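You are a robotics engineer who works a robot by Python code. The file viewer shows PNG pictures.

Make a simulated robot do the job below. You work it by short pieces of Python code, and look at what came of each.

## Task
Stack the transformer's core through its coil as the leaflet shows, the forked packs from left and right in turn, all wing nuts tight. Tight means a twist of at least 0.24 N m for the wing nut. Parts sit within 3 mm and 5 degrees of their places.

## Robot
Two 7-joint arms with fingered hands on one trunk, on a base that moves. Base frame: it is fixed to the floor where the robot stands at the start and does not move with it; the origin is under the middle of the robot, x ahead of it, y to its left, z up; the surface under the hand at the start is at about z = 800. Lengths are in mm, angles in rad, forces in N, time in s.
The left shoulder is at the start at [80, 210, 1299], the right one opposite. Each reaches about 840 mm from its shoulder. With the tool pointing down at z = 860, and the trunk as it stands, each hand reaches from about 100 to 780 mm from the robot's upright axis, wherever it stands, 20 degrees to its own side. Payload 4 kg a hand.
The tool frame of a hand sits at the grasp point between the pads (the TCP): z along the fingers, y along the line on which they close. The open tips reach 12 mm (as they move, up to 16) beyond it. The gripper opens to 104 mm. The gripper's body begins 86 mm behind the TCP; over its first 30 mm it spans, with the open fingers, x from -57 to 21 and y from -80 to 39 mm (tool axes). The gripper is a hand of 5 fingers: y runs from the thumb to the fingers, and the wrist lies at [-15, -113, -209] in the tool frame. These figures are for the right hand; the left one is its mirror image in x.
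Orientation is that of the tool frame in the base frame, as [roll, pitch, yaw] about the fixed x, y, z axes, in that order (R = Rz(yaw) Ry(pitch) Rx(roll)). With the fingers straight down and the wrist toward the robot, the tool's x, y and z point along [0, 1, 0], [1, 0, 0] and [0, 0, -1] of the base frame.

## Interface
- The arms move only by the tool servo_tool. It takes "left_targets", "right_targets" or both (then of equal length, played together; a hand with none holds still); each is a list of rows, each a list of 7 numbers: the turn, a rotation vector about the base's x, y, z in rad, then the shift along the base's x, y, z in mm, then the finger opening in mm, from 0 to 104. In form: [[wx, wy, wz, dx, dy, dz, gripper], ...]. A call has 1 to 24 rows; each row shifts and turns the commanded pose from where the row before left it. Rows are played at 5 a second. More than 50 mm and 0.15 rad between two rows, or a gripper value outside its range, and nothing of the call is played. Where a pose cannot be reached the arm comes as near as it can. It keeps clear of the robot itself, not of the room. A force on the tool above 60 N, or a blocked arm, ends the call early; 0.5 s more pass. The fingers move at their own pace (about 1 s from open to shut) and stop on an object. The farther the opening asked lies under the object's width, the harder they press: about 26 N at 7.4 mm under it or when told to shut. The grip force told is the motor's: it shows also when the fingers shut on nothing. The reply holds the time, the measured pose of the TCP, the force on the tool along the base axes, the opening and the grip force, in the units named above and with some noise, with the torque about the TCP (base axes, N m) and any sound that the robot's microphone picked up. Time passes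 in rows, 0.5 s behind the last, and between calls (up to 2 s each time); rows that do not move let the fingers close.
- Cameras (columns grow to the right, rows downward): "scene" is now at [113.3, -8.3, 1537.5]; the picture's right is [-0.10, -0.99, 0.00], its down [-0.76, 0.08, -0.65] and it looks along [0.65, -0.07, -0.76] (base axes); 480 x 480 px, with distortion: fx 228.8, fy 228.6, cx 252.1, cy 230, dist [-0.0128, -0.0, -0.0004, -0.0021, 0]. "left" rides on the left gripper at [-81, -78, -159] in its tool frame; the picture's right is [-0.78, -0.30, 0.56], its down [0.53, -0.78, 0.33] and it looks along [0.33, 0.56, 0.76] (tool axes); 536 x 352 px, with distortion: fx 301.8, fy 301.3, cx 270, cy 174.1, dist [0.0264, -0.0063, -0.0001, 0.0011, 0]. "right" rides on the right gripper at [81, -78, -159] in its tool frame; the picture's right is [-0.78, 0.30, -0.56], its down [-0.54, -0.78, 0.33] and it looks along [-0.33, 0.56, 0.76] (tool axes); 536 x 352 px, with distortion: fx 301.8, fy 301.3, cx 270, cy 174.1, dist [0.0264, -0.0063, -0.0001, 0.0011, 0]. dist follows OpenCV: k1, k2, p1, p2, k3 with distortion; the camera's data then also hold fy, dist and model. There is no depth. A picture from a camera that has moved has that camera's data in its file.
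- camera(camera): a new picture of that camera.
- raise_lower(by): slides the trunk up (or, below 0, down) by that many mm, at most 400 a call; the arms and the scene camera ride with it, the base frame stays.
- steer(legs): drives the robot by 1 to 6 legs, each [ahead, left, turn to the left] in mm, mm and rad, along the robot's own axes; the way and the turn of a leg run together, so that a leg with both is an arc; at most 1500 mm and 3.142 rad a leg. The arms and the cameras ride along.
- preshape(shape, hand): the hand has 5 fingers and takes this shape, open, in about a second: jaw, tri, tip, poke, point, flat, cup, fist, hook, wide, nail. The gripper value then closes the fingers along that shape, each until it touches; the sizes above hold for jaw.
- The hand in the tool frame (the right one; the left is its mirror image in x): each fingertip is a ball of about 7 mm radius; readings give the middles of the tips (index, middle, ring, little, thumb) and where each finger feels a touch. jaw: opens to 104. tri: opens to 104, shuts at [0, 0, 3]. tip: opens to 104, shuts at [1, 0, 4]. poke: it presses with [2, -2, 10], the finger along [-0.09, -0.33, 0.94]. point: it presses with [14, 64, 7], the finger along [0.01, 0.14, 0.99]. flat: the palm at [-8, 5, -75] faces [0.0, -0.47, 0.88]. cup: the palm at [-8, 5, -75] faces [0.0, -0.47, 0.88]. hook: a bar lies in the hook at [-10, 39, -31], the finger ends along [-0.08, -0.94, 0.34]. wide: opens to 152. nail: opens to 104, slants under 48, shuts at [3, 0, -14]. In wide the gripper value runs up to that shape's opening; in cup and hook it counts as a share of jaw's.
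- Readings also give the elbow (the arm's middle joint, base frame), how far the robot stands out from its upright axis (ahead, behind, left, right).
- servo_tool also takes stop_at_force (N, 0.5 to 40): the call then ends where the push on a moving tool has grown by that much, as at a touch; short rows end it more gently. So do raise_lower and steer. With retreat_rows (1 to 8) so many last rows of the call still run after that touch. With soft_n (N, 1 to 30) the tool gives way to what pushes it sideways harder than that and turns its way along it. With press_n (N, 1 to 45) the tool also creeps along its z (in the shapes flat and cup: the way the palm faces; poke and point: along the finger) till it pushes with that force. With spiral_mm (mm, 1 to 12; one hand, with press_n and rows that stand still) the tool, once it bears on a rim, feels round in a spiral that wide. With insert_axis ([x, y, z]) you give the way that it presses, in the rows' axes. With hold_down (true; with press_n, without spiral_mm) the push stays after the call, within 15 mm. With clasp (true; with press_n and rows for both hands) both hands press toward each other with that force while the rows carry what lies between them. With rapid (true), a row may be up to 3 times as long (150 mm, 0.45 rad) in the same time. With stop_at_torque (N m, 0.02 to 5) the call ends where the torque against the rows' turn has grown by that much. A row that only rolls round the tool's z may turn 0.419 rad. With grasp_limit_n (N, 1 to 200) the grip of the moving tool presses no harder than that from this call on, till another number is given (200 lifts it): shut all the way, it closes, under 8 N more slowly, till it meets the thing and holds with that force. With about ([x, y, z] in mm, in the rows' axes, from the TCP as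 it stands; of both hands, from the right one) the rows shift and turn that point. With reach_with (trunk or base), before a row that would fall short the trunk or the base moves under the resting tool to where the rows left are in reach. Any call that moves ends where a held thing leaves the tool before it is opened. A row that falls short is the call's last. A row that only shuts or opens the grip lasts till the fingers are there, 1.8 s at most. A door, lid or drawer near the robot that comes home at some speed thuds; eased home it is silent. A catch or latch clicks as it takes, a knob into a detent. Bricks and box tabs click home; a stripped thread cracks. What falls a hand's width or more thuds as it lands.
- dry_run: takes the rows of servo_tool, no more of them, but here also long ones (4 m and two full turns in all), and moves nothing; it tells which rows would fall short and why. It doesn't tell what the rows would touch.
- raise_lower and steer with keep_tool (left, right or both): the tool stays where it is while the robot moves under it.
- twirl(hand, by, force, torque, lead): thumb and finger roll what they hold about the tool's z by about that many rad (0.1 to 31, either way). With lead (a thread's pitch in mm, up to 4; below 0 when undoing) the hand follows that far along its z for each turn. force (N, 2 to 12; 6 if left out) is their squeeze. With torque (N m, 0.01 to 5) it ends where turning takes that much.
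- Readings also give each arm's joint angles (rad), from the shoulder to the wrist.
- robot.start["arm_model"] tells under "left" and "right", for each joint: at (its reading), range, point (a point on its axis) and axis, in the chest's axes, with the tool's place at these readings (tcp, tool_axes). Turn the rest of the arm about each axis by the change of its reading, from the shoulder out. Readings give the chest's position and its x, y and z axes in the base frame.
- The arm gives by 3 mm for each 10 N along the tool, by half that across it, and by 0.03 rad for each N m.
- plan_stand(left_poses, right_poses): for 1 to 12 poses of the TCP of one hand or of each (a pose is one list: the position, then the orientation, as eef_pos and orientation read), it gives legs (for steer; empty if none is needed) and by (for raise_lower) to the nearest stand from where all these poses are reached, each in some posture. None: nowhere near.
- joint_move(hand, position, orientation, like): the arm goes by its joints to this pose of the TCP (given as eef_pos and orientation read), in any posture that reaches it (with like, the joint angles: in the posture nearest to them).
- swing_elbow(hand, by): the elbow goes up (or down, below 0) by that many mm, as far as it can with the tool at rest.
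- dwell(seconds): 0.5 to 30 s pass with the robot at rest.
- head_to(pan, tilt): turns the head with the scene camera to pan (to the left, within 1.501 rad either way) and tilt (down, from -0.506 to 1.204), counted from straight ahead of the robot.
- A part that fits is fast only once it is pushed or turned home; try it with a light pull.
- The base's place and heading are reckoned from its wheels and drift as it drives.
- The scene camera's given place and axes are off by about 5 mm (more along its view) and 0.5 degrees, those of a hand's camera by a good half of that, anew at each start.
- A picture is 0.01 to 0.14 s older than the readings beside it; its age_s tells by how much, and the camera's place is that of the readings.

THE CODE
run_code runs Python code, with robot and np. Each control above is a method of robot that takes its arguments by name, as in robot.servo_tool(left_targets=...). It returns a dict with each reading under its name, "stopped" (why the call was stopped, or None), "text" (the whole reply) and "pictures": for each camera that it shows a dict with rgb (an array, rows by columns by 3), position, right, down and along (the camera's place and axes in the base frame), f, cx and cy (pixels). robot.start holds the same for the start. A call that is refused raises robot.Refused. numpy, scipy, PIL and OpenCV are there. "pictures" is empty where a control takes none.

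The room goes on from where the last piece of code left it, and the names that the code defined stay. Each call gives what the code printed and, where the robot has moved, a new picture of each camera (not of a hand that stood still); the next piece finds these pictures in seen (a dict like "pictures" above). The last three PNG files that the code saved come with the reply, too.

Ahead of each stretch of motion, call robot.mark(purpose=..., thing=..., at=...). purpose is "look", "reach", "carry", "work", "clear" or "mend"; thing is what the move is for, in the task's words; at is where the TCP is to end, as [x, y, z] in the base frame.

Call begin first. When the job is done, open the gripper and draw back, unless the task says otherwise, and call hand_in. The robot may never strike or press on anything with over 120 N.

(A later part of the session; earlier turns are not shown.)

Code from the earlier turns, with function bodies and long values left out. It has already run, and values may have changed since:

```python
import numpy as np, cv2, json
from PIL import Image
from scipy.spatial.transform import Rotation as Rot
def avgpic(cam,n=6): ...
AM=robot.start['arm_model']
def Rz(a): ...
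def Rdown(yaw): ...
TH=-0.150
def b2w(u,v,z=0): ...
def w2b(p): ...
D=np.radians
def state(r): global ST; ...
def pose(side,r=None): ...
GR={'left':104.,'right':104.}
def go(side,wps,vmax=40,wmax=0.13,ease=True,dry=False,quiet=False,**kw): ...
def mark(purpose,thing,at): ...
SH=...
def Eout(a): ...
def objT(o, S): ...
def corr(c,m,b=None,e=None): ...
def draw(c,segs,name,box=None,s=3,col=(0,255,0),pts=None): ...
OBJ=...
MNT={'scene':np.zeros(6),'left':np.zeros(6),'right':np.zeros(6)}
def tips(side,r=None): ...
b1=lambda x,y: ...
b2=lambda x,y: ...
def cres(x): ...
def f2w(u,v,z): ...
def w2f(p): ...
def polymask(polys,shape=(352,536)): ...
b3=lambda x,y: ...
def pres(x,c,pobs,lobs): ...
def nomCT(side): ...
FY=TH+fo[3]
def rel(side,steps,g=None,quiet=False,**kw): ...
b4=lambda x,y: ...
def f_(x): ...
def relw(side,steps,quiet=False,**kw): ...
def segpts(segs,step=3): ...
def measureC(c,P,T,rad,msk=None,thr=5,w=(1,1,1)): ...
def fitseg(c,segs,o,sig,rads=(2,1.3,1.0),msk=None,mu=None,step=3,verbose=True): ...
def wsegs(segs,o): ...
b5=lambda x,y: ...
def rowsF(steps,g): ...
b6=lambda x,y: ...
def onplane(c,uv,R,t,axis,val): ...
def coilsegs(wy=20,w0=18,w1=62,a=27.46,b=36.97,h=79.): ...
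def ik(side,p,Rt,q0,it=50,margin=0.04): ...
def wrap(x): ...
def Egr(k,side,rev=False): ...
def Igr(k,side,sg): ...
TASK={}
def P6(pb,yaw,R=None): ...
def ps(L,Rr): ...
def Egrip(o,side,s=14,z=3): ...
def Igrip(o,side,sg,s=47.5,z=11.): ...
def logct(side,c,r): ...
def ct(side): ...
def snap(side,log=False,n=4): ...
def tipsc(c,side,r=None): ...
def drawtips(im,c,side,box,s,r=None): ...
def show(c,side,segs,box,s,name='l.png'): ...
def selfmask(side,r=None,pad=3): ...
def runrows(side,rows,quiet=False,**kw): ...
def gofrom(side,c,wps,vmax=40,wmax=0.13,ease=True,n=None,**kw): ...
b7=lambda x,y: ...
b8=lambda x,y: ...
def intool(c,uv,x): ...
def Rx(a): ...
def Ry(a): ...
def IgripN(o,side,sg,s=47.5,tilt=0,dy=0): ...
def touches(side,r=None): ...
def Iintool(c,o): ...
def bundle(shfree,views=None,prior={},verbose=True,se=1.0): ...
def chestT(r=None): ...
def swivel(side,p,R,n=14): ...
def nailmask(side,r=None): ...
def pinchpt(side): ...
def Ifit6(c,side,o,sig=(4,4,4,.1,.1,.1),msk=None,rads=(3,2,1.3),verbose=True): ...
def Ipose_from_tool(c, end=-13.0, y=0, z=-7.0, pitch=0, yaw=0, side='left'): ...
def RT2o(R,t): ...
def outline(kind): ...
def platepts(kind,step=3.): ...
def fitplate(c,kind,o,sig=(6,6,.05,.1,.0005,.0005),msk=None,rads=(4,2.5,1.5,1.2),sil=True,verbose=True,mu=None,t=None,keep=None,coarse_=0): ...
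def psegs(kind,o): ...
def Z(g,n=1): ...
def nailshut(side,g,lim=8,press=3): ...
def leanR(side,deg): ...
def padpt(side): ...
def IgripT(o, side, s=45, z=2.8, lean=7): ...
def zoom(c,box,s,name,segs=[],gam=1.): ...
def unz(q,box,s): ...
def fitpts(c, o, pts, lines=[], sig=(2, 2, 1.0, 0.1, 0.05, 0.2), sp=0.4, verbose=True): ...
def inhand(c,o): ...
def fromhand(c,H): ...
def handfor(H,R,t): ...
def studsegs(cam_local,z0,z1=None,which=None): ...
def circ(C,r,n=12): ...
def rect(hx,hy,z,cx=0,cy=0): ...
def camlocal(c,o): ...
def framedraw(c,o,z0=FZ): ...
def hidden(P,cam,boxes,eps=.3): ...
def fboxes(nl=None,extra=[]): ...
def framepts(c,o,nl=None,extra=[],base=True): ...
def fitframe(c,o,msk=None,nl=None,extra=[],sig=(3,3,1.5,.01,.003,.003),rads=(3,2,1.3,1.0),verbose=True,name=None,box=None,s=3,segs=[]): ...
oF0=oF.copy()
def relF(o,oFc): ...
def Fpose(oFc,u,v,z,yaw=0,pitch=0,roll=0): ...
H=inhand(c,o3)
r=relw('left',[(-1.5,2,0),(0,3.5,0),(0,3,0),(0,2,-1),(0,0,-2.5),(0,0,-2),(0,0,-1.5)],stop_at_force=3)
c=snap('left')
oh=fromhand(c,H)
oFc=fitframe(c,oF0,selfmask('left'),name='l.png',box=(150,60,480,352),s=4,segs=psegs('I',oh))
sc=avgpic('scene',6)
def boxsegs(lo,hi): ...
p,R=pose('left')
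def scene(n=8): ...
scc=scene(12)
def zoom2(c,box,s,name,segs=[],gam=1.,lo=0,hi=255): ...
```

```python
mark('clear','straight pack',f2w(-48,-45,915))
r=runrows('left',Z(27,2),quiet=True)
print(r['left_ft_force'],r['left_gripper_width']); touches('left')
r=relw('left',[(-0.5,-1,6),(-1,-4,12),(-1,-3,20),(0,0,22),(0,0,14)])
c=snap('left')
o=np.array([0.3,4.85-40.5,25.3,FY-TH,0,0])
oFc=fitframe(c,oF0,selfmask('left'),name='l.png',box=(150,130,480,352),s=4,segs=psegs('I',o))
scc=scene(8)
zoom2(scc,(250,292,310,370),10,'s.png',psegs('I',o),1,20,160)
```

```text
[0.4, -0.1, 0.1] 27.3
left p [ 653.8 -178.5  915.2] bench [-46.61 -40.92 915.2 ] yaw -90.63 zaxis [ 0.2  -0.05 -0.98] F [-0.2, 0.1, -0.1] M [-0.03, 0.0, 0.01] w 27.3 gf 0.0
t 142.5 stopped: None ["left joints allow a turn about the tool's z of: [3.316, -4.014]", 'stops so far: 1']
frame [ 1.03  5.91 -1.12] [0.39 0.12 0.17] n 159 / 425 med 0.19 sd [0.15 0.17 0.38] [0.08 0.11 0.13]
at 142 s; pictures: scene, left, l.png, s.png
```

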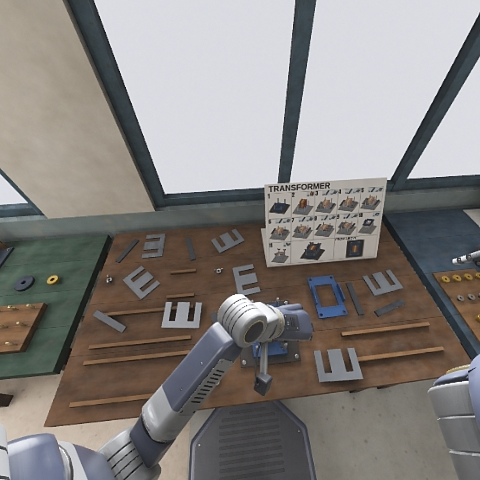

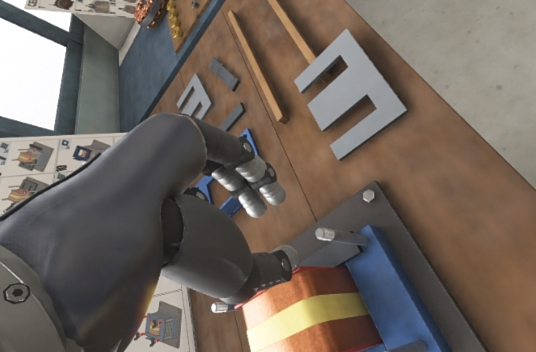

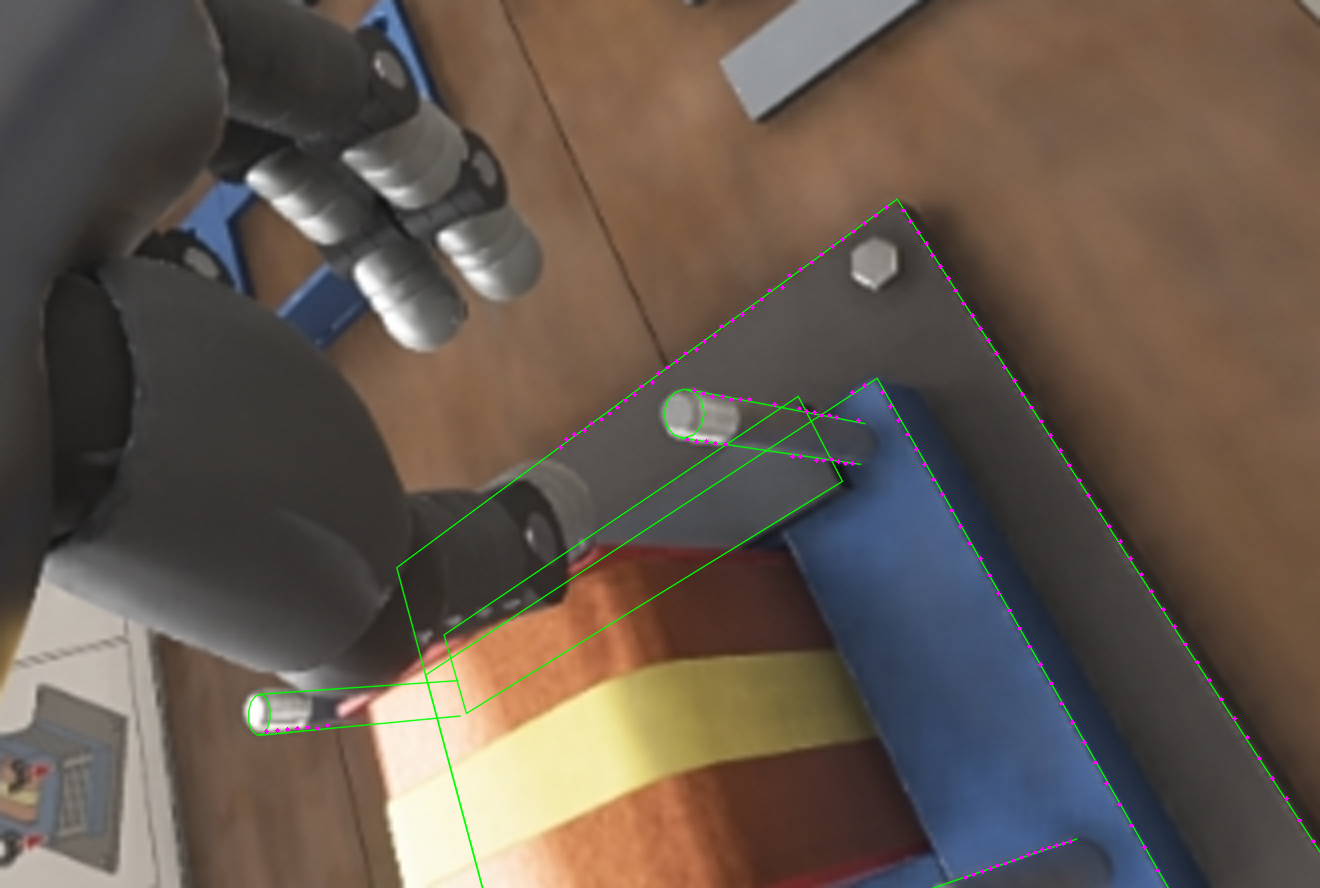

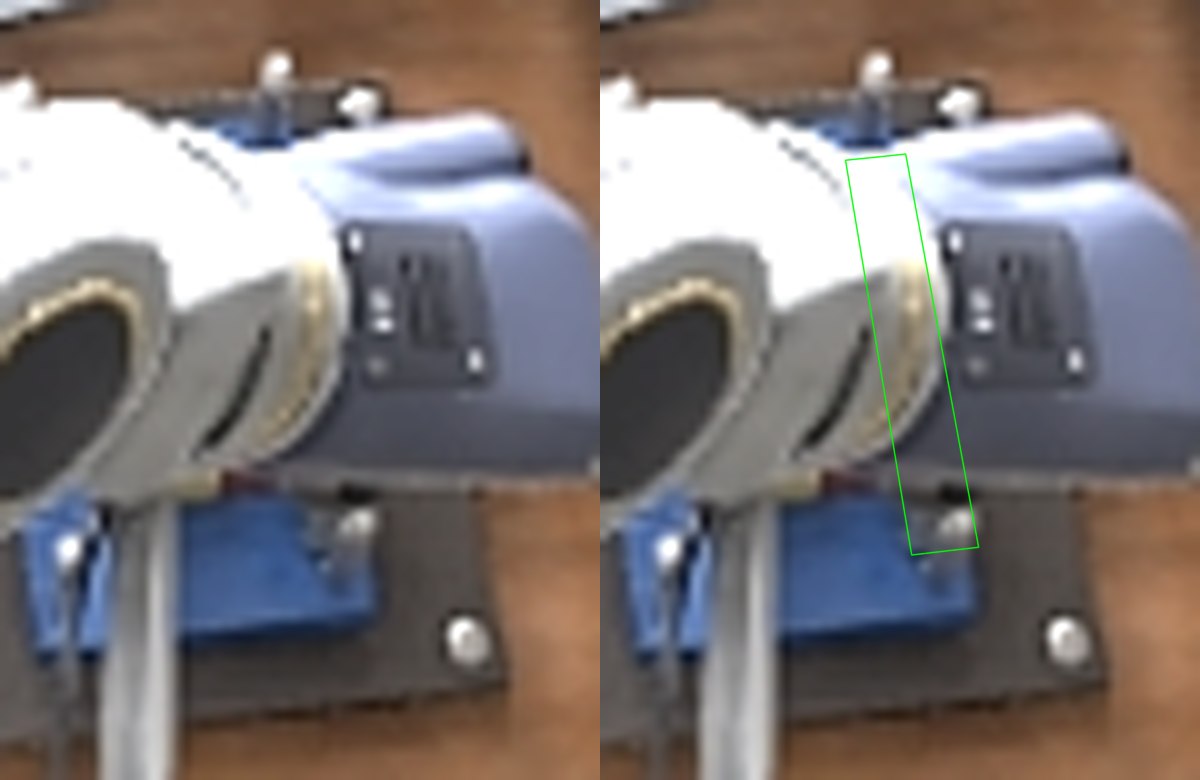

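```python
def Egrip2(o,side,s=15.8,z=2.8,lean=15,flip=False):
    R,t=objT(o,SH)
    yaw=(np.pi/2 if side=='left' else -np.pi/2)+(np.pi if flip else 0)
    Rg=R@Rdown(yaw)@leanR(side,-lean)
    return R@np.array([s,0,z])+t-Rg@padpt(side),Rg
oe=OBJ['E2'][1]
for lean in (15,8,0):
    pg,Rg=Egrip2(oe,'left',lean=lean)
    print(lean,w2b(pg),Rz(-TH)@Rg[:,2])
    go('left',[(b2w(-30,100,930),Rdown(TH-0.5),40),(b2w(20,220,915),Rdown(TH+0.8),40),(pg-Rg[:,2]*50,Rg,40),(pg,Rg,40)],dry=True,vmax=45,wmax=.145)
print(ST['left_joint angles'], AM['left']['range'])
```

```text
15 [ 64.67 263.11 814.09] [ 0.47 -0.03 -0.88]
Traceback (most recent call last):
  File "code108", line 11, in <module>
    go('left',[(b2w(-30,100,930),Rdown(TH-0.5),40),(b2w(20,220,915),Rdown(TH+0.8),40),(pg-Rg[:,2]*50,Rg,40),(pg,Rg,40)],dry=True,vmax=45,wmax=.145)
    ~~^^^^^^^^^^^^^^^^^^^^^^^^^^^^^^^^^^^^^^^^^^^^^^^^^^^^^^^^^^^^^^^^^^^^^^^^^^^^^^^^^^^^^^^^^^^^^^^^^^^^^^^^^^^^^^^^^^^^^^^^^^^^^^^^^^^^^^^^^^^^^
  File "code9", line 33, in go
    print(len(rows),robot.dry_run(**{side+'_targets':rows})['text']); return
                    ~~~~~~~~~~~~~^^^^^^^^^^^^^^^^^^^^^^^^^^
Refused: the rows must be a list of 1 to 24 entries
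at 142 s; pictures: none, as the robot has not moved
```

```python
def dry(side,wps,n=None,full=False):
    p,R=pose(side); rows=[]; 
    for w in wps:
        rows.append([*map(float,Rot.from_matrix(w[1]@R.T).as_rotvec()),*map(float,np.array(w[0])-p),float(w[2])]); p,R=np.array(w[0]),w[1]
    t=robot.dry_run(**{side+'_targets':rows})['text']
    print(t if full else '\n'.join(l for l in t.split('\n') if 'fingertips' not in l))
for lean in (15,8,0):
    pg,Rg=Egrip2(oe,'left',lean=lean)
    print(lean,w2b(pg),Rz(-TH)@Rg[:,2])
    dry('left',[(b2w(-30,100,930),Rdown(TH-0.5),40),(b2w(20,220,915),Rdown(TH+0.8),40),(pg-Rg[:,2]*50,Rg,40),(pg,Rg,40)])
print(ST['left_joint angles'], AM['left']['range'], ST['left_elbow'])
```

```text
15 [ 64.67 263.11 814.09] [ 0.47 -0.03 -0.88]
every row is in reach
8 [ 64.98 263.07 814.43] [ 0.36 -0.01 -0.93]
every row is in reach
0 [ 65.39 263.02 814.77] [ 0.22 -0.   -0.97]
every row is in reach
[-0.997, 0.101, 0.138, 1.813, 0.295, -1.299, -0.791] [[-1.8675, 1.8675], [-1.15192, 2.16421], [-2.56563, 2.56563], [0.03491, 2.56563], [-2.86234, 2.86234], [-2.00713, 2.00713], [-3.00197, 3.00197]] [493.1, 172.0, 1000.3]
at 142 s; pictures: scene
```

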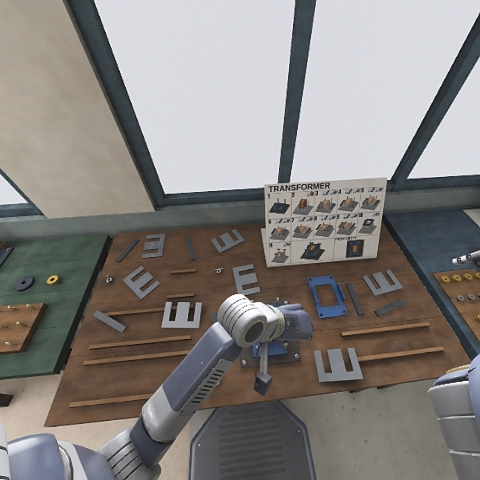

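```python
pg,Rg=Egrip2(oe,'left',lean=13)
mark('reach','forked pack',pg)
r=state(robot.preshape(shape='tip',hand='left')); GR['left']=104
nE=objT(oe,SH)[0][:,2]
r=go('left',[(b2w(-25,90,935),Rdown(TH-0.6),60),(b2w(20,210,910),Rdown(TH+0.7)@leanR('left',-13),40.5),(pg+nE*32,Rg,40.5)],vmax=45,wmax=.148,ease=False)
```

```text
left p [800.3 107.8 843.7] bench [ 55.46 264.05 843.7 ] yaw 84.22 zaxis [ 0.42 -0.08 -0.9 ] F [-0.4, 0.5, -0.2] M [-0.01, -0.01, 0.0] w 39.6 gf 0.2
t 148.4 stopped: None ["left joints allow a turn about the tool's z of: [2.618, -1.396]", 'stops so far: 1']
at 148 s; pictures: scene, left
```

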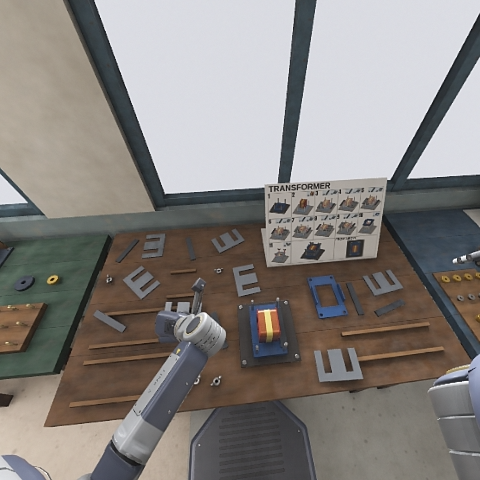

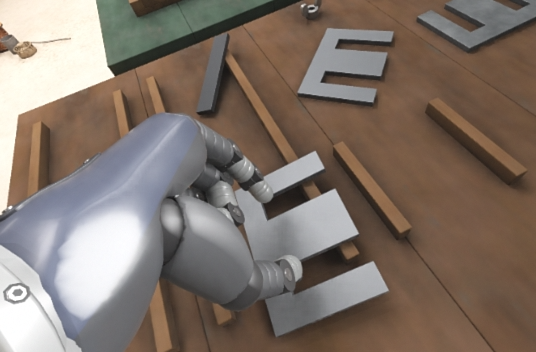

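```python
c=snap('left')
print(ST['left_fingertips'])
oe2=fitplate(c,'E',oe,sig=(4,4,2,.05,.05,.05),msk=selfmask('left'),coarse_=4)
show(c,'left',psegs('E',oe2),(200,120,420,352),4.5)
pg,Rg=Egrip2(oe2,'left',lean=13)
print(w2b(pg),w2b(c['hp']),np.degrees(Rot.from_matrix(Rg@c['hR'].T).as_rotvec()))
```

```text
[[0.0, 26.5, 2.9], [9.6, -3.5, -46.4], [25.1, -7.2, -54.8], [35.9, -9.1, -61.5], [0.2, -27.6, 3.4]]
fit E [ 54.   264.07   5.72] [ -5.89   1.25 -12.79] n 163 med 0.06 bias -0.08 sd [0.07 0.1  0.24] [0.06 0.19 0.3 ]
[ 65.84 262.69 814.44] [ 53.75 261.94 842.88] [-0.21 -0.02  0.03]
at 148 s; pictures: l.png
```

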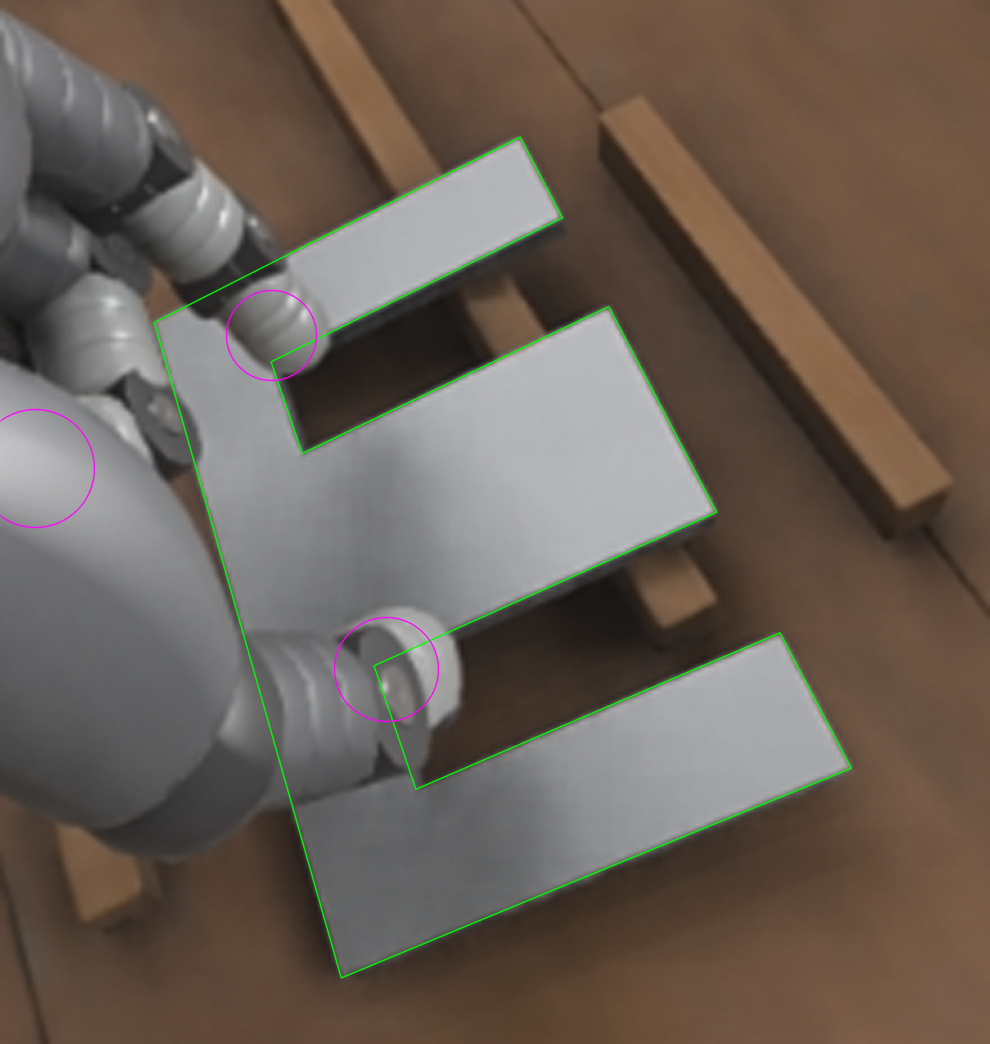

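```python
nE=objT(oe2,SH)[0][:,2]
r=gofrom('left',c,[(pg+nE*14,Rg,40.5),(pg,Rg,40.5)],vmax=6,stop_at_force=3)
touches('left')
c=snap('left')
oe3=fitplate(c,'E',oe2,sig=(2,2,1,.05,.05,.05),msk=selfmask('left'))
show(c,'left',psegs('E',oe3),(190,110,420,352),4.3)
pg2,Rg2=Egrip2(oe3,'left',lean=13)
print(w2b(pg2),w2b(c['hp']),c['hR'].T@(pg2-c['hp']))
```

```text
left p [812.9 105.6 816.9] bench [ 68.25 263.76 816.9 ] yaw 84.29 zaxis [ 0.43 -0.09 -0.9 ] F [-0.6, 0.9, 0.9] M [0.04, -0.04, 0.03] w 39.6 gf 0.1
t 150.1 stopped: None ["left joints allow a turn about the tool's z of: [3.665, -1.396]", 'stops so far: 1']
fit E [ 55.71 264.79   6.22] [ -5.83   1.42 -12.65] n 135 med 0.06 bias -0.1 sd [0.06 0.09 0.19] [0.06 0.17 0.27]
[ 67.56 263.39 814.91] [ 68.42 262.9  816.42] [1.47 0.37 0.97]
at 150 s; pictures: scene, left, l.png
```

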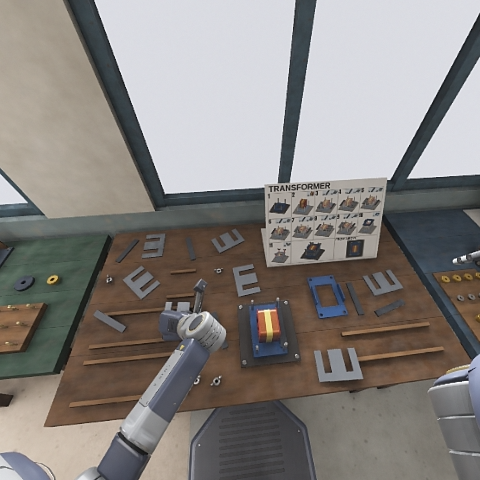

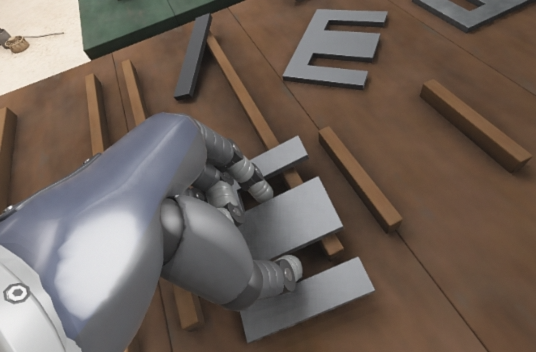

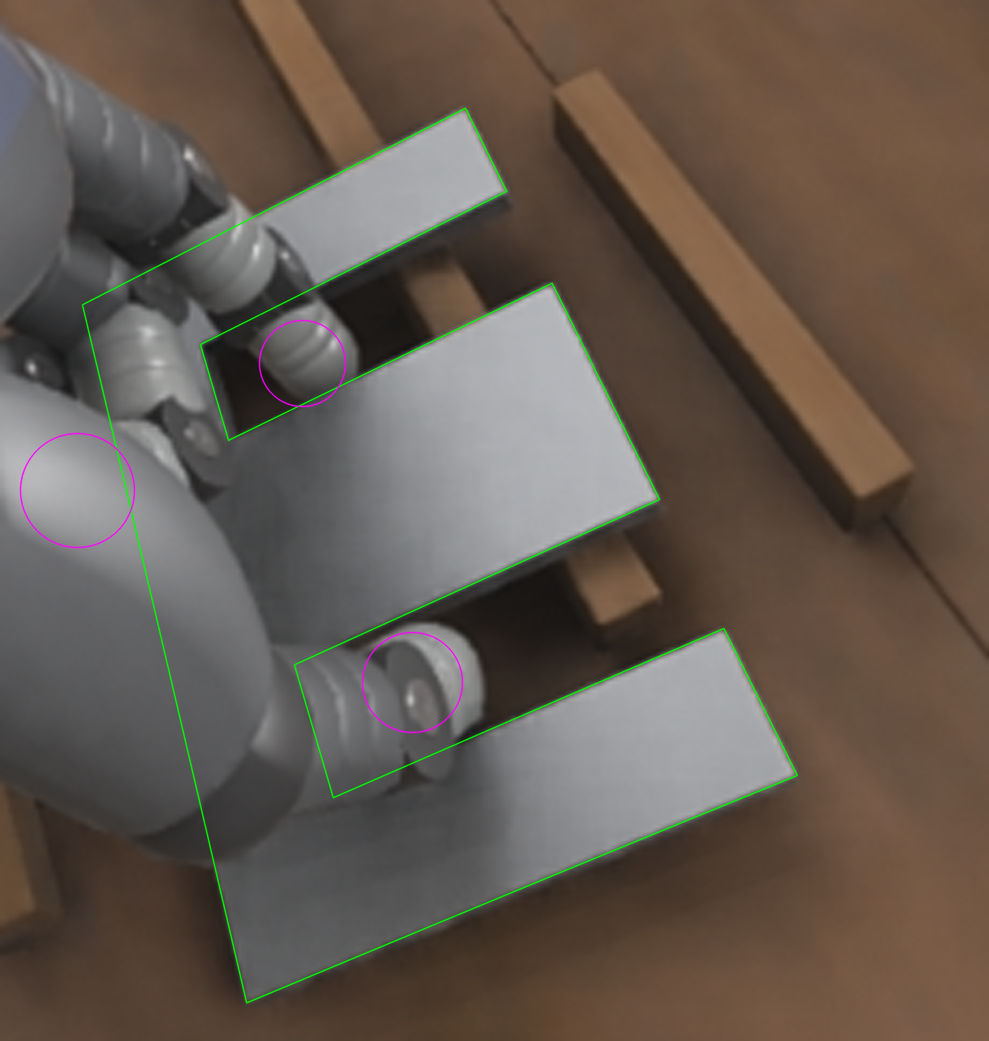

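```python
d=pg2-c['hp']
r=runrows('left',[[0,0,0,*map(float,d),40.5]],quiet=True)
r=runrows('left',Z(0,1),grasp_limit_n=22); print(r['left_fingertips'])
mark('carry','forked pack',f2w(0,41,838))
r=relw('left',[(0,0,4),(-1,0,8),(-2,0,10),(-2,0,8)])
c=snap('left')
o=oe3.copy(); o[:3]+=w2b(c['hp'])-w2b(pg2)
o=fitplate(c,'E',o,sig=(2,2,1.5,.05,.08,.15),msk=selfmask('left'),rads=(7,4,2.5,1.5,1.2))
show(c,'left',psegs('E',o),(190,110,420,352),4.3)
H=inhand(c,o); print(H[1],H[0])
```

```text
left p [811.5 106.9 815.3] bench [ 66.67 264.84 815.3 ] yaw 84.2 zaxis [ 0.43 -0.09 -0.9 ] F [0.1, 0.3, 0.4] M [0.03, -0.01, 0.01] w 31.7 gf 21.7
t 151.7 stopped: None ['left_mean force: [-0.11, -0.03, 0.26]', 'left_touch: [[-0.5, 19.0, 4.0], -, -, -, [-0.1, -17.3, 2.6]]', 'right_mean force: [-0.02, 0.07, -0.24]', "left joints allow a turn about the tool's z of: [3.665, -1.396]", 'stops so far: 1']
[[-0.9, 24.4, 4.3], [8.6, -4.1, -52.9], [24.5, -7.7, -60.6], [36.3, -6.9, -65.8], [0.1, -22.6, 3.2]]
left p [807.2 108.3 842.2] bench [ 62.21 265.58 842.2 ] yaw 84.14 zaxis [ 0.43 -0.09 -0.9 ] F [0.3, -0.7, 0.2] M [0.0, -0.01, 0.03] w 7.9 gf 0.0
t 153.2 stopped: stopped in row 4 (left hand): the held thing left the tool; the commanded pose is now the measured one ["left joints allow a turn about the tool's z of: [3.665, -1.396]", 'stops so far: 1', 'stopped in row 4 (left hand): the held thing left the tool; the commanded pose is now the measured one']
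fit E [ 48.79 262.82  34.26] [ -5.71  -1.9  -13.88] n 50 med 0.07 bias 0.07 sd [0.38 0.4  1.24] [0.13 0.99 0.75]
[14.66 -3.19  2.33] [[-0.98  0.02 -0.21]
 [ 0.01  1.    0.05]
 [ 0.21  0.05 -0.98]]
at 153 s; pictures: scene, left, l.png
```

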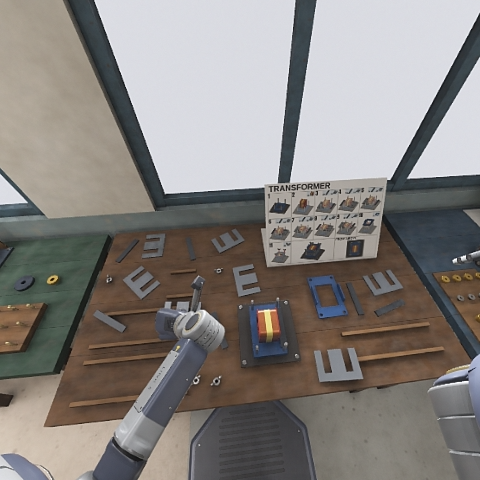

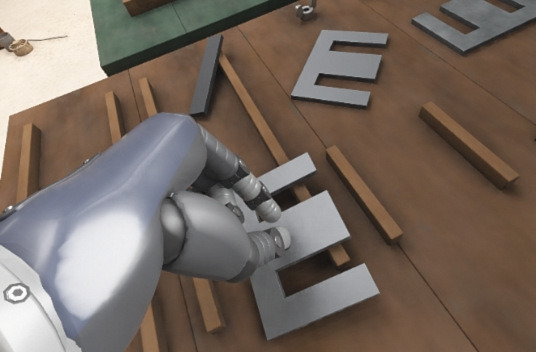

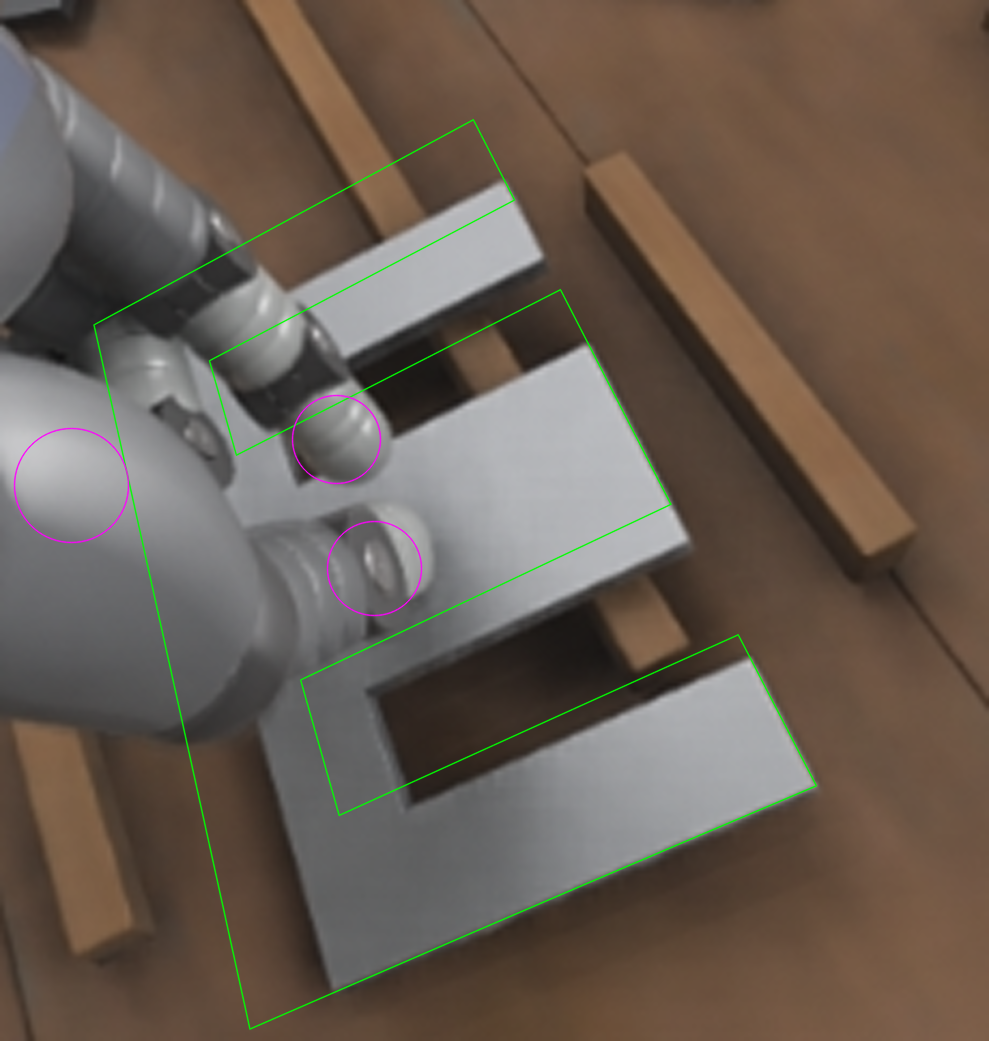

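```python
oe4=fitplate(c,'E',oe3,sig=(4,4,1.5,.05,.05,.05),msk=selfmask('left'),coarse_=6)
show(c,'left',psegs('E',oe4),(190,110,420,352),4.3)
print(ST['text'])
print(TASK[:200] if isinstance(TASK,str) else TASK)
```

```text
fit E [ 55.36 267.06   6.79] [ -5.38   1.22 -12.88] n 148 med 0.06 bias -0.07 sd [0.07 0.09 0.22] [0.07 0.19 0.37]
clock: 153.2
left_eef_pos: [807.2, 108.3, 842.2]
left_orientation: [3.118, 0.454, 2.879]
left_ft_force: [0.3, -0.7, 0.2]
left_moment: [0.0, -0.01, 0.03]
left_gripper_width: 7.9
left_gripper_force: 0.0
left_shape: tip
left_fingertips: [[-0.8, 11.8, 3.9], [9.3, -3.3, -47.6], [25.3, -7.4, -55.5], [35.6, -8.3, -61.9], [-0.1, -10.1, 3.5]]
left_joint angles: [-0.557, -0.117, -0.024, 1.676, -0.791, -1.527, 2.213]
left_elbow: [449.1, 219.1, 1002.9]
right_eef_pos: [596.3, -532.7, 1116.0]
right_orientation: [3.137, 0.0, 1.511]
right_ft_force: [0.2, 0.3, 0.0]
right_moment: [0.01, -0.02, -0.02]
right_gripper_width: 103.6
right_gripper_force: 0.1
right_shape: nail
right_fingertips: [[0.2, 58.1, 1.9], [-9.2, -3.7, -46.6], [-25.8, -6.6, -55.2], [-35.8, -7.8, -62.4], [0.2, -60.2, 3.1]]
right_joint angles: [1.717, 0.771, -0.546, 1.918, 1.166, -1.981, -0.501]
right_elbow: [368.1, -414.6, 1073.5]
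left joints allow a turn about the tool's z of: [3.665, -1.396]
trunk travel left (down, up): [-674.0, 166.0]
robot x, y, heading: [384.8, -10.0, -0.141]
stands out: [417.0, 270.0, 302.0, 558.0]
chest position: [384.7, -12.9, 1300.6]
chest axes: [[0.9901, -0.1405, -0.0011], [0.1405, 0.9901, 0.0011], [0.001, -0.0012, 1.0]]
head pan, tilt: [-0.105, 0.86]
stops so far: 1
stopped in row 4 (left hand): the held thing left the tool; the commanded pose is now the measured one
{'LE1': ('left', array([179.21,  59.43, 803.  ]), np.float64(0.1436743036373591)), 'LE2': ('left', array([ 67.14, 262.86, 803.  ]), np.float64(1.4670286809357522)), 'LE3': ('left', array([201.61, 422.82, 803.  ]), np.float64(0.7940907539896704)), 'LE4': ('left', array([365.5 , 400.05, 803.  ]), np.float64(-3.1075540865579967)), 'LE5': ('left', array([358.93, 111.67, 803.  ]), np.float64(2.050797359106122)), 'LE6': ('left', array([-114.73, -176.44,  803.  ]), np.float64(1.5104140894142946)), 'RE4': ('right', array([365.5 , 400.05, 803.  ]), np.float64(0.03403856703179686)), 'RE5': ('right', array([358.93, 111.67, 803.  ]), np.float64(-1.0907952944836716)), 'RE6': ('right', array([-114.73, -176.44,  803.  ]), np.float64(-1.6311785641754988)), 'RE7': ('right', array([ 118.  , -423.36,  803.  ]), np.float64(-1.4157973422448253)), 'LI2+1': ('left', array([-100.41,  429.19,  812.  ]), np.float64(3.1338831335800386)), 'LI2-1': ('left', array([-101.15,  333.2 ,  812.  ]), np.float64(-0.007709520009754556)), 'LI3+1': ('left', array([ 96.04, 523.92, 812.  ]), np.float64(2.6061733002287832)), 'LI3-1': ('left', array([ 47.06, 441.35, 812.  ]), np.float64(-0.5354193533610108)), 'LI4+1': ('left', array([383.81, 273.25, 812.  ]), np.float64(1.8352888782048984)), 'LI4-1': ('left', array([291.15, 248.16, 812.  ]), np.float64(-1.3063037753848938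)), 'LI5+1': ('left', array([364.92, 496.92, 812.  ]), np.float64(1.1146383381203684)), 'LI5-1': ('left', array([278.73, 539.2 , 812.  ]), np.float64(-2.0269543154694247)), 'RI1+1': ('right', array([ 63.5 , 165.51, 812.  ]), np.float64(-1.234477606262605)), 'RI1-1': ('right', array([-27.12, 133.83, 812.  ]), np.float64(1.9071150473271885)), 'RI6+1': ('right', array([ 124.59, -302.17,  812.  ]), np.float64(-1.5673210923289065)), 'RI6-1': ('right', array([  28.59, -302.51,  812.  ]), np.float64(1.5742715612608862)), 'RI7+1': ('right', array([  47.03, -451.91,  812.  ]), np.float64(-2.8652437379590356)), 'RI7-1': ('right', array([  20.84, -359.55,  812.  ]), np.float64(0.2763489156307575)), 'Lins': ('left', array([  0,  50, 850]), 0.0), 'Rins': ('right', array([  0, -40, 850]), 0.0), 'LputI': ('left', array([-48, -36, 850]), np.float64(-1.5707963267948966)), 'RputI': ('right', array([-48,  46, 850]), np.float64(1.5707963267948966)), 'Lnut4': ('left', array([220, 540, 810]), np.float64(0.3490658503988659))}
at 153 s; pictures: l.png
```

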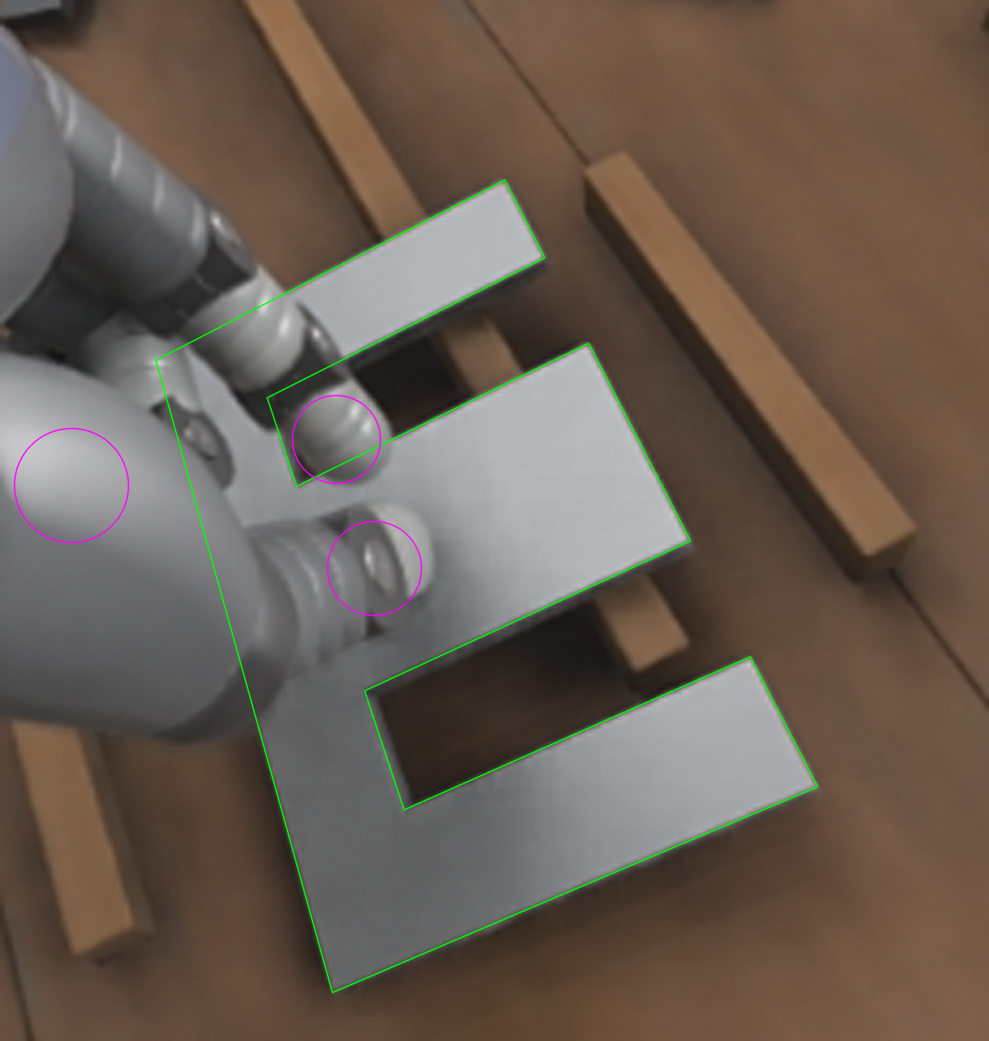

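```python
pg,Rg=Egrip2(oe4,'left',lean=10,z=1.5)
mark('mend','forked pack',pg)
nE=objT(oe4,SH)[0][:,2]
r=gofrom('left',c,[(pg+nE*20,Rg,40.5),(pg+nE*12,Rg,40.5),(pg-[0,0,0.8],Rg,40.5)],vmax=5,stop_at_force=3)
touches('left')
c=snap('left')
oe5=fitplate(c,'E',oe4,sig=(2,2,1,.05,.05,.05),msk=selfmask('left'))
pg2,Rg2=Egrip2(oe5,'left',lean=10,z=1.5)
print(w2b(pg2),w2b(c['hp']),c['hR'].T@(pg2-c['hp']))
print(ST['left_fingertips'])
show(c,'left',psegs('E',oe5),(190,110,420,352),4.3)
```

```text
left p [812.9 108.5 813.6] bench [ 67.82 266.63 813.6 ] yaw 84.5 zaxis [ 0.39 -0.08 -0.92] F [-0.2, 0.9, 1.3] M [-0.04, 0.0, -0.03] w 38.5 gf 0.1
t 155.3 stopped: None ['left_touch: [-, -, -, -, [3.2, -34.2, 5.3]]', "left joints allow a turn about the tool's z of: [2.618, -1.396]", 'stops so far: 1']
  touch 4 [3.2, -34.2, 5.3] bench [ 63.7  232.81 806.7 ]
fit E [ 55.78 267.3    5.97] [ -5.33   1.25 -12.8 ] n 139 med 0.07 bias -0.09 sd [0.06 0.09 0.18] [0.05 0.16 0.24]
[ 68.05 266.02 813.58] [ 67.89 266.3  812.62] [-0.54 -0.24 -0.82]
[[-0.2, 26.8, 3.8], [8.7, -3.7, -47.0], [25.3, -7.4, -55.5], [35.6, -8.3, -61.9], [-0.2, -28.3, 2.8]]
at 155 s; pictures: scene, left, l.png
```

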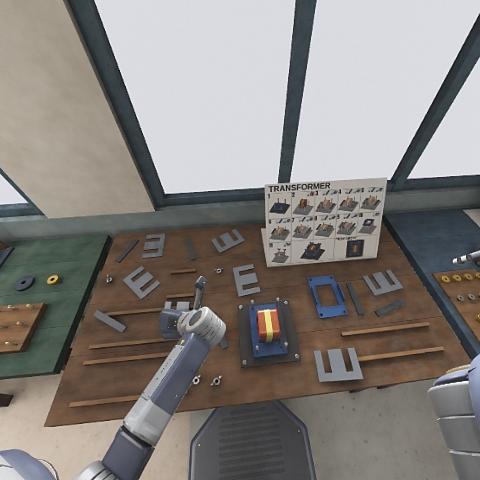

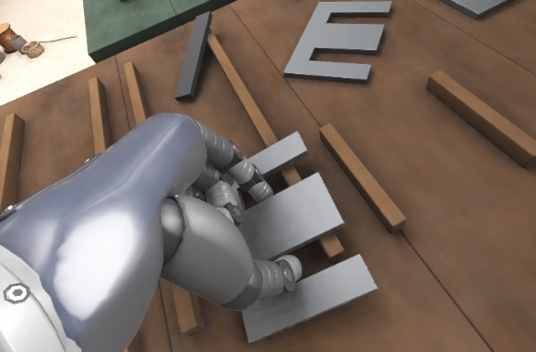

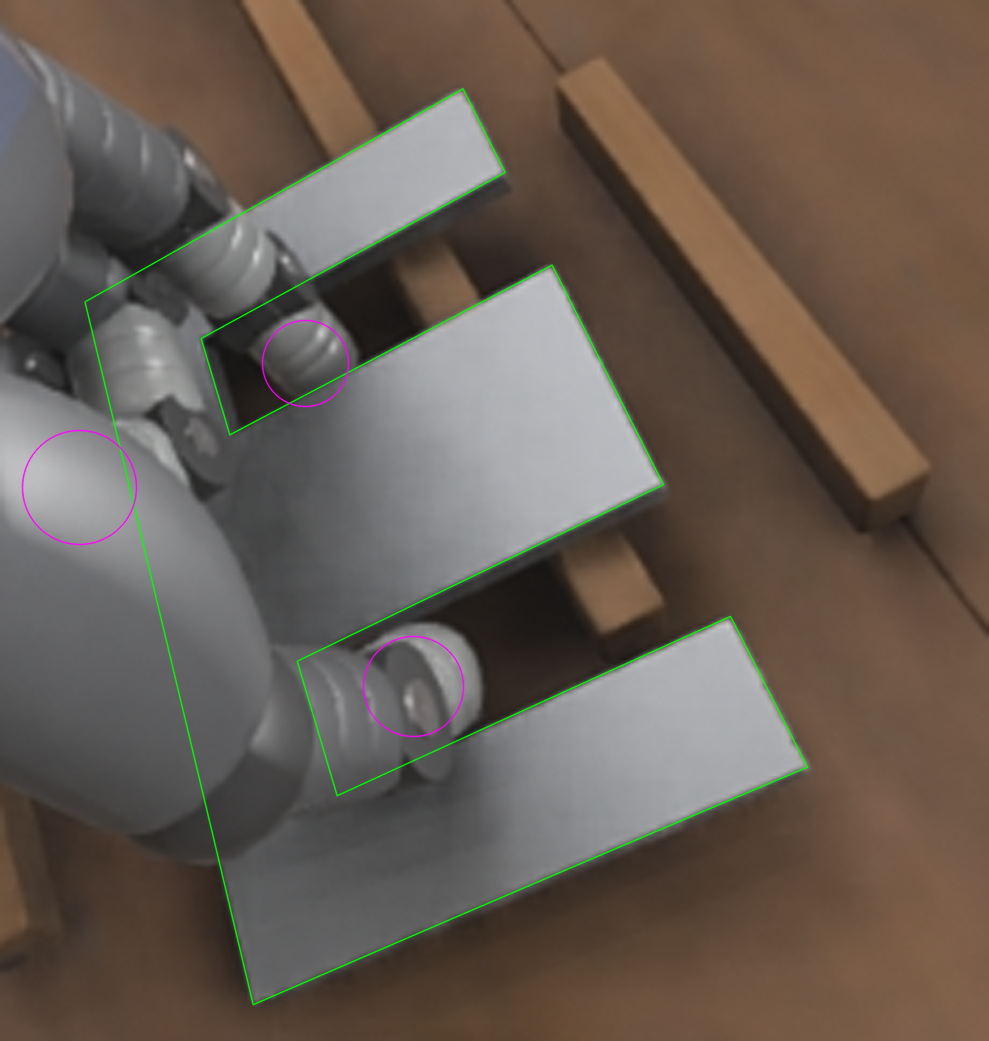

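```python
r=runrows('left',Z(0,1),grasp_limit_n=12); print(r['left_fingertips'])
r=relw('left',[(0,0,3),(0,0,3),(0,0,0),(0,0,0)]); print(r['left_fingertips'])
c=snap('left')
o=oe5.copy(); o[2]+=4
o=fitplate(c,'E',o,sig=(2,2,2.5,.05,.08,.15),msk=selfmask('left'),rads=(7,4,2.5,1.5,1.2))
show(c,'left',psegs('E',o),(190,110,420,352),4.3)
H=inhand(c,o); print(H[1],H[0], H[0].T@(padpt('left')-H[1]))
```

```text
left p [812.9 108.1 813.2] bench [ 67.88 266.23 813.2 ] yaw 84.5 zaxis [ 0.39 -0.08 -0.92] F [0.1, 0.5, 0.9] M [0.0, 0.01, -0.01] w 32.3 gf 12.5
t 156.4 stopped: None ['left_mean force: [-0.07, 0.4, 0.73]', 'left_touch: [[1.1, 19.2, 4.0], -, -, -, [0.1, -21.3, 4.4]]', 'right_mean force: [0.13, -0.02, -0.26]', "left joints allow a turn about the tool's z of: [2.618, -1.396]", 'stops so far: 1']
[[0.5, 23.6, 4.0], [9.0, -3.9, -52.0], [25.1, -7.4, -60.7], [34.9, -8.7, -65.7], [-0.2, -23.4, 2.6]]
left p [815.  107.1 819.2] bench [ 70.1  265.56 819.2 ] yaw 84.55 zaxis [ 0.39 -0.07 -0.92] F [-0.6, -0.3, -3.2] M [0.0, -0.02, -0.01] w 31.5 gf 12.0
t 157.7 stopped: None ['left_mean force: [-0.26, -0.21, -3.19]', 'left_touch: [[1.1, 18.9, 4.2], -, -, -, [0.9, -18.6, 2.8]]', 'right_mean force: [-0.03, -0.09, 0.25]', "left joints allow a turn about the tool's z of: [2.618, -1.396]", 'stops so far: 1']
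[[0.5, 23.6, 4.0], [8.0, -2.3, -58.8], [25.2, -3.8, -66.2], [37.4, -5.9, -70.8], [1.1, -24.1, 3.4]]
fit E [ 55.49 266.5   11.76] [ -5.56   1.13 -13.81] n 135 med 0.07 bias -0.1 sd [0.05 0.1  0.18] [0.05 0.16 0.23]
[14.73 -0.29  1.75] [[-0.99  0.   -0.16]
 [ 0.    1.    0.  ]
 [ 0.16  0.   -0.99]] [16.3   0.27  0.91]
at 158 s; pictures: scene, left, l.png
```

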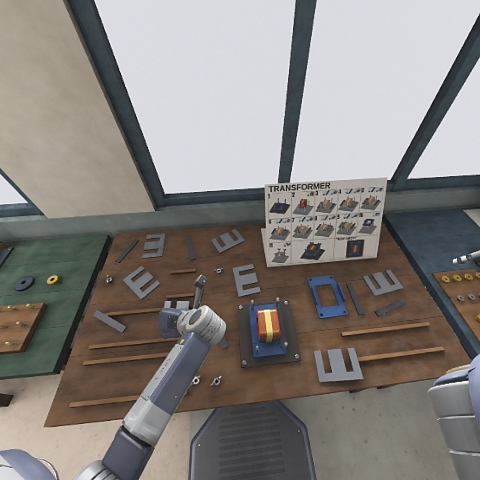

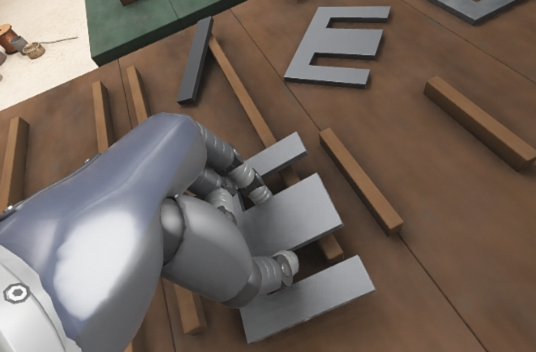

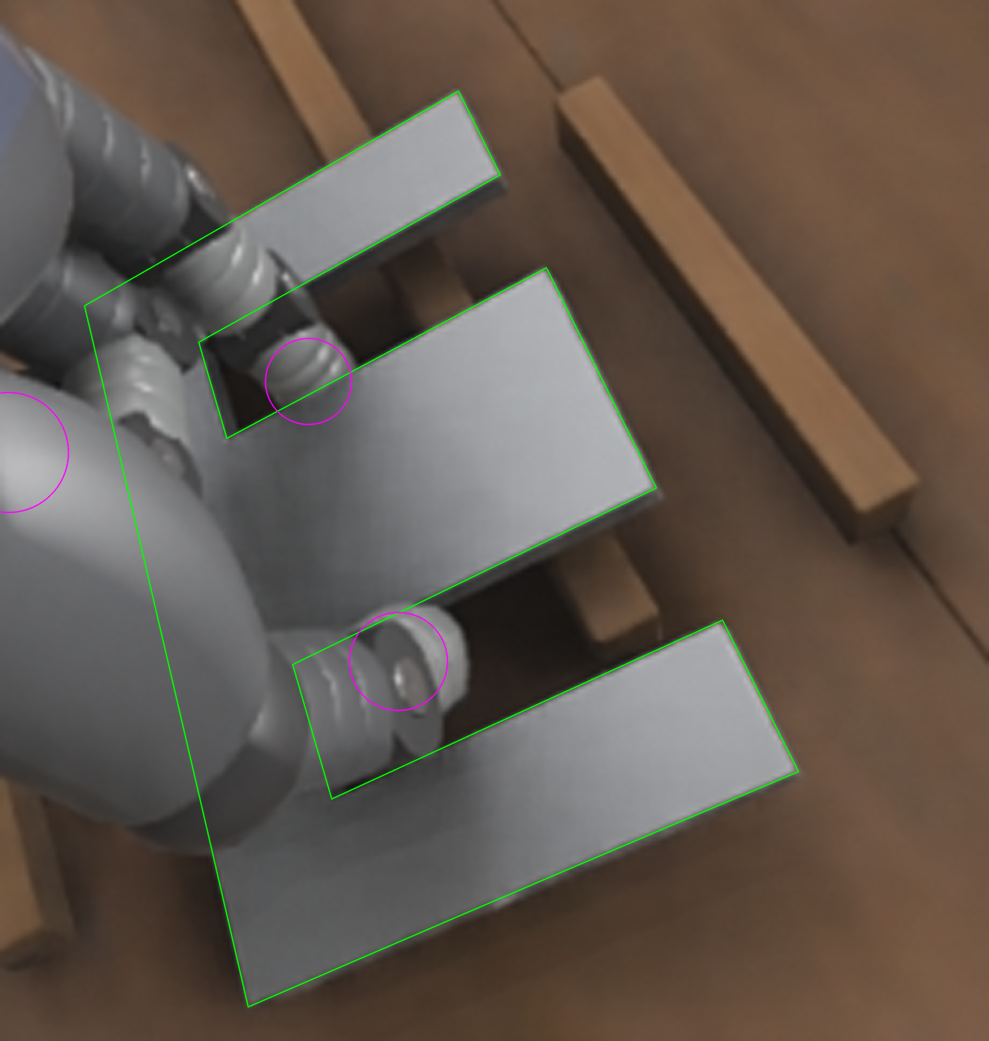

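```python
mark('carry','forked pack',f2w(0,41,838))
def holdE(c,H,side='left',sig=(1.5,1.5,1.5,.04,.06,.15),rads=(7,4,2.5,1.5,1.2),keep=None,msk=None):
    o=fitplate(c,'E',fromhand(c,H),sig=sig,msk=selfmask(side) if msk is None else msk,rads=rads,keep=keep)
    H=inhand(c,o); print('pinch in E',H[0].T@(padpt(side)-H[1]),'lean',np.degrees(np.arcsin(H[0][2,0])).round(1)); return o,H
H0=H
R,t=objT(o,SH)
ph,Rh=handfor(H,Rz(TH+D(-25)),b2w(42,262,828))
r=gofrom('left',c,[(c['hp']+[0,0,9],c['hR'],0),(ph,Rh,0)],vmax=10,wmax=0.08)
c=snap('left'); o,H=holdE(c,H)
show(c,'left',psegs('E',o),(190,110,420,352),4.3)
```

```text
left p [799.  101.9 832.5] bench [ 55.06 258.03 832.5 ] yaw 65.03 zaxis [ 0.14 -0.08 -0.99] F [0.7, -0.5, -2.7] M [0.0, 0.01, -0.03] w 30.8 gf 11.9
t 159.5 stopped: None ['left_touch: [[1.4, 19.4, 4.0], -, -, -, [1.0, -19.0, 2.5]]', "left joints allow a turn about the tool's z of: [2.793, -2.967]", 'stops so far: 1']
fit E [ 41.9  261.59  27.21] [-24.67   0.18   1.24] n 139 med 0.09 bias -0.12 sd [0.05 0.1  0.18] [0.05 0.16 0.26]
pinch in E [16.07  0.32  1.08] lean 10.5
at 160 s; pictures: scene, left, l.png
```

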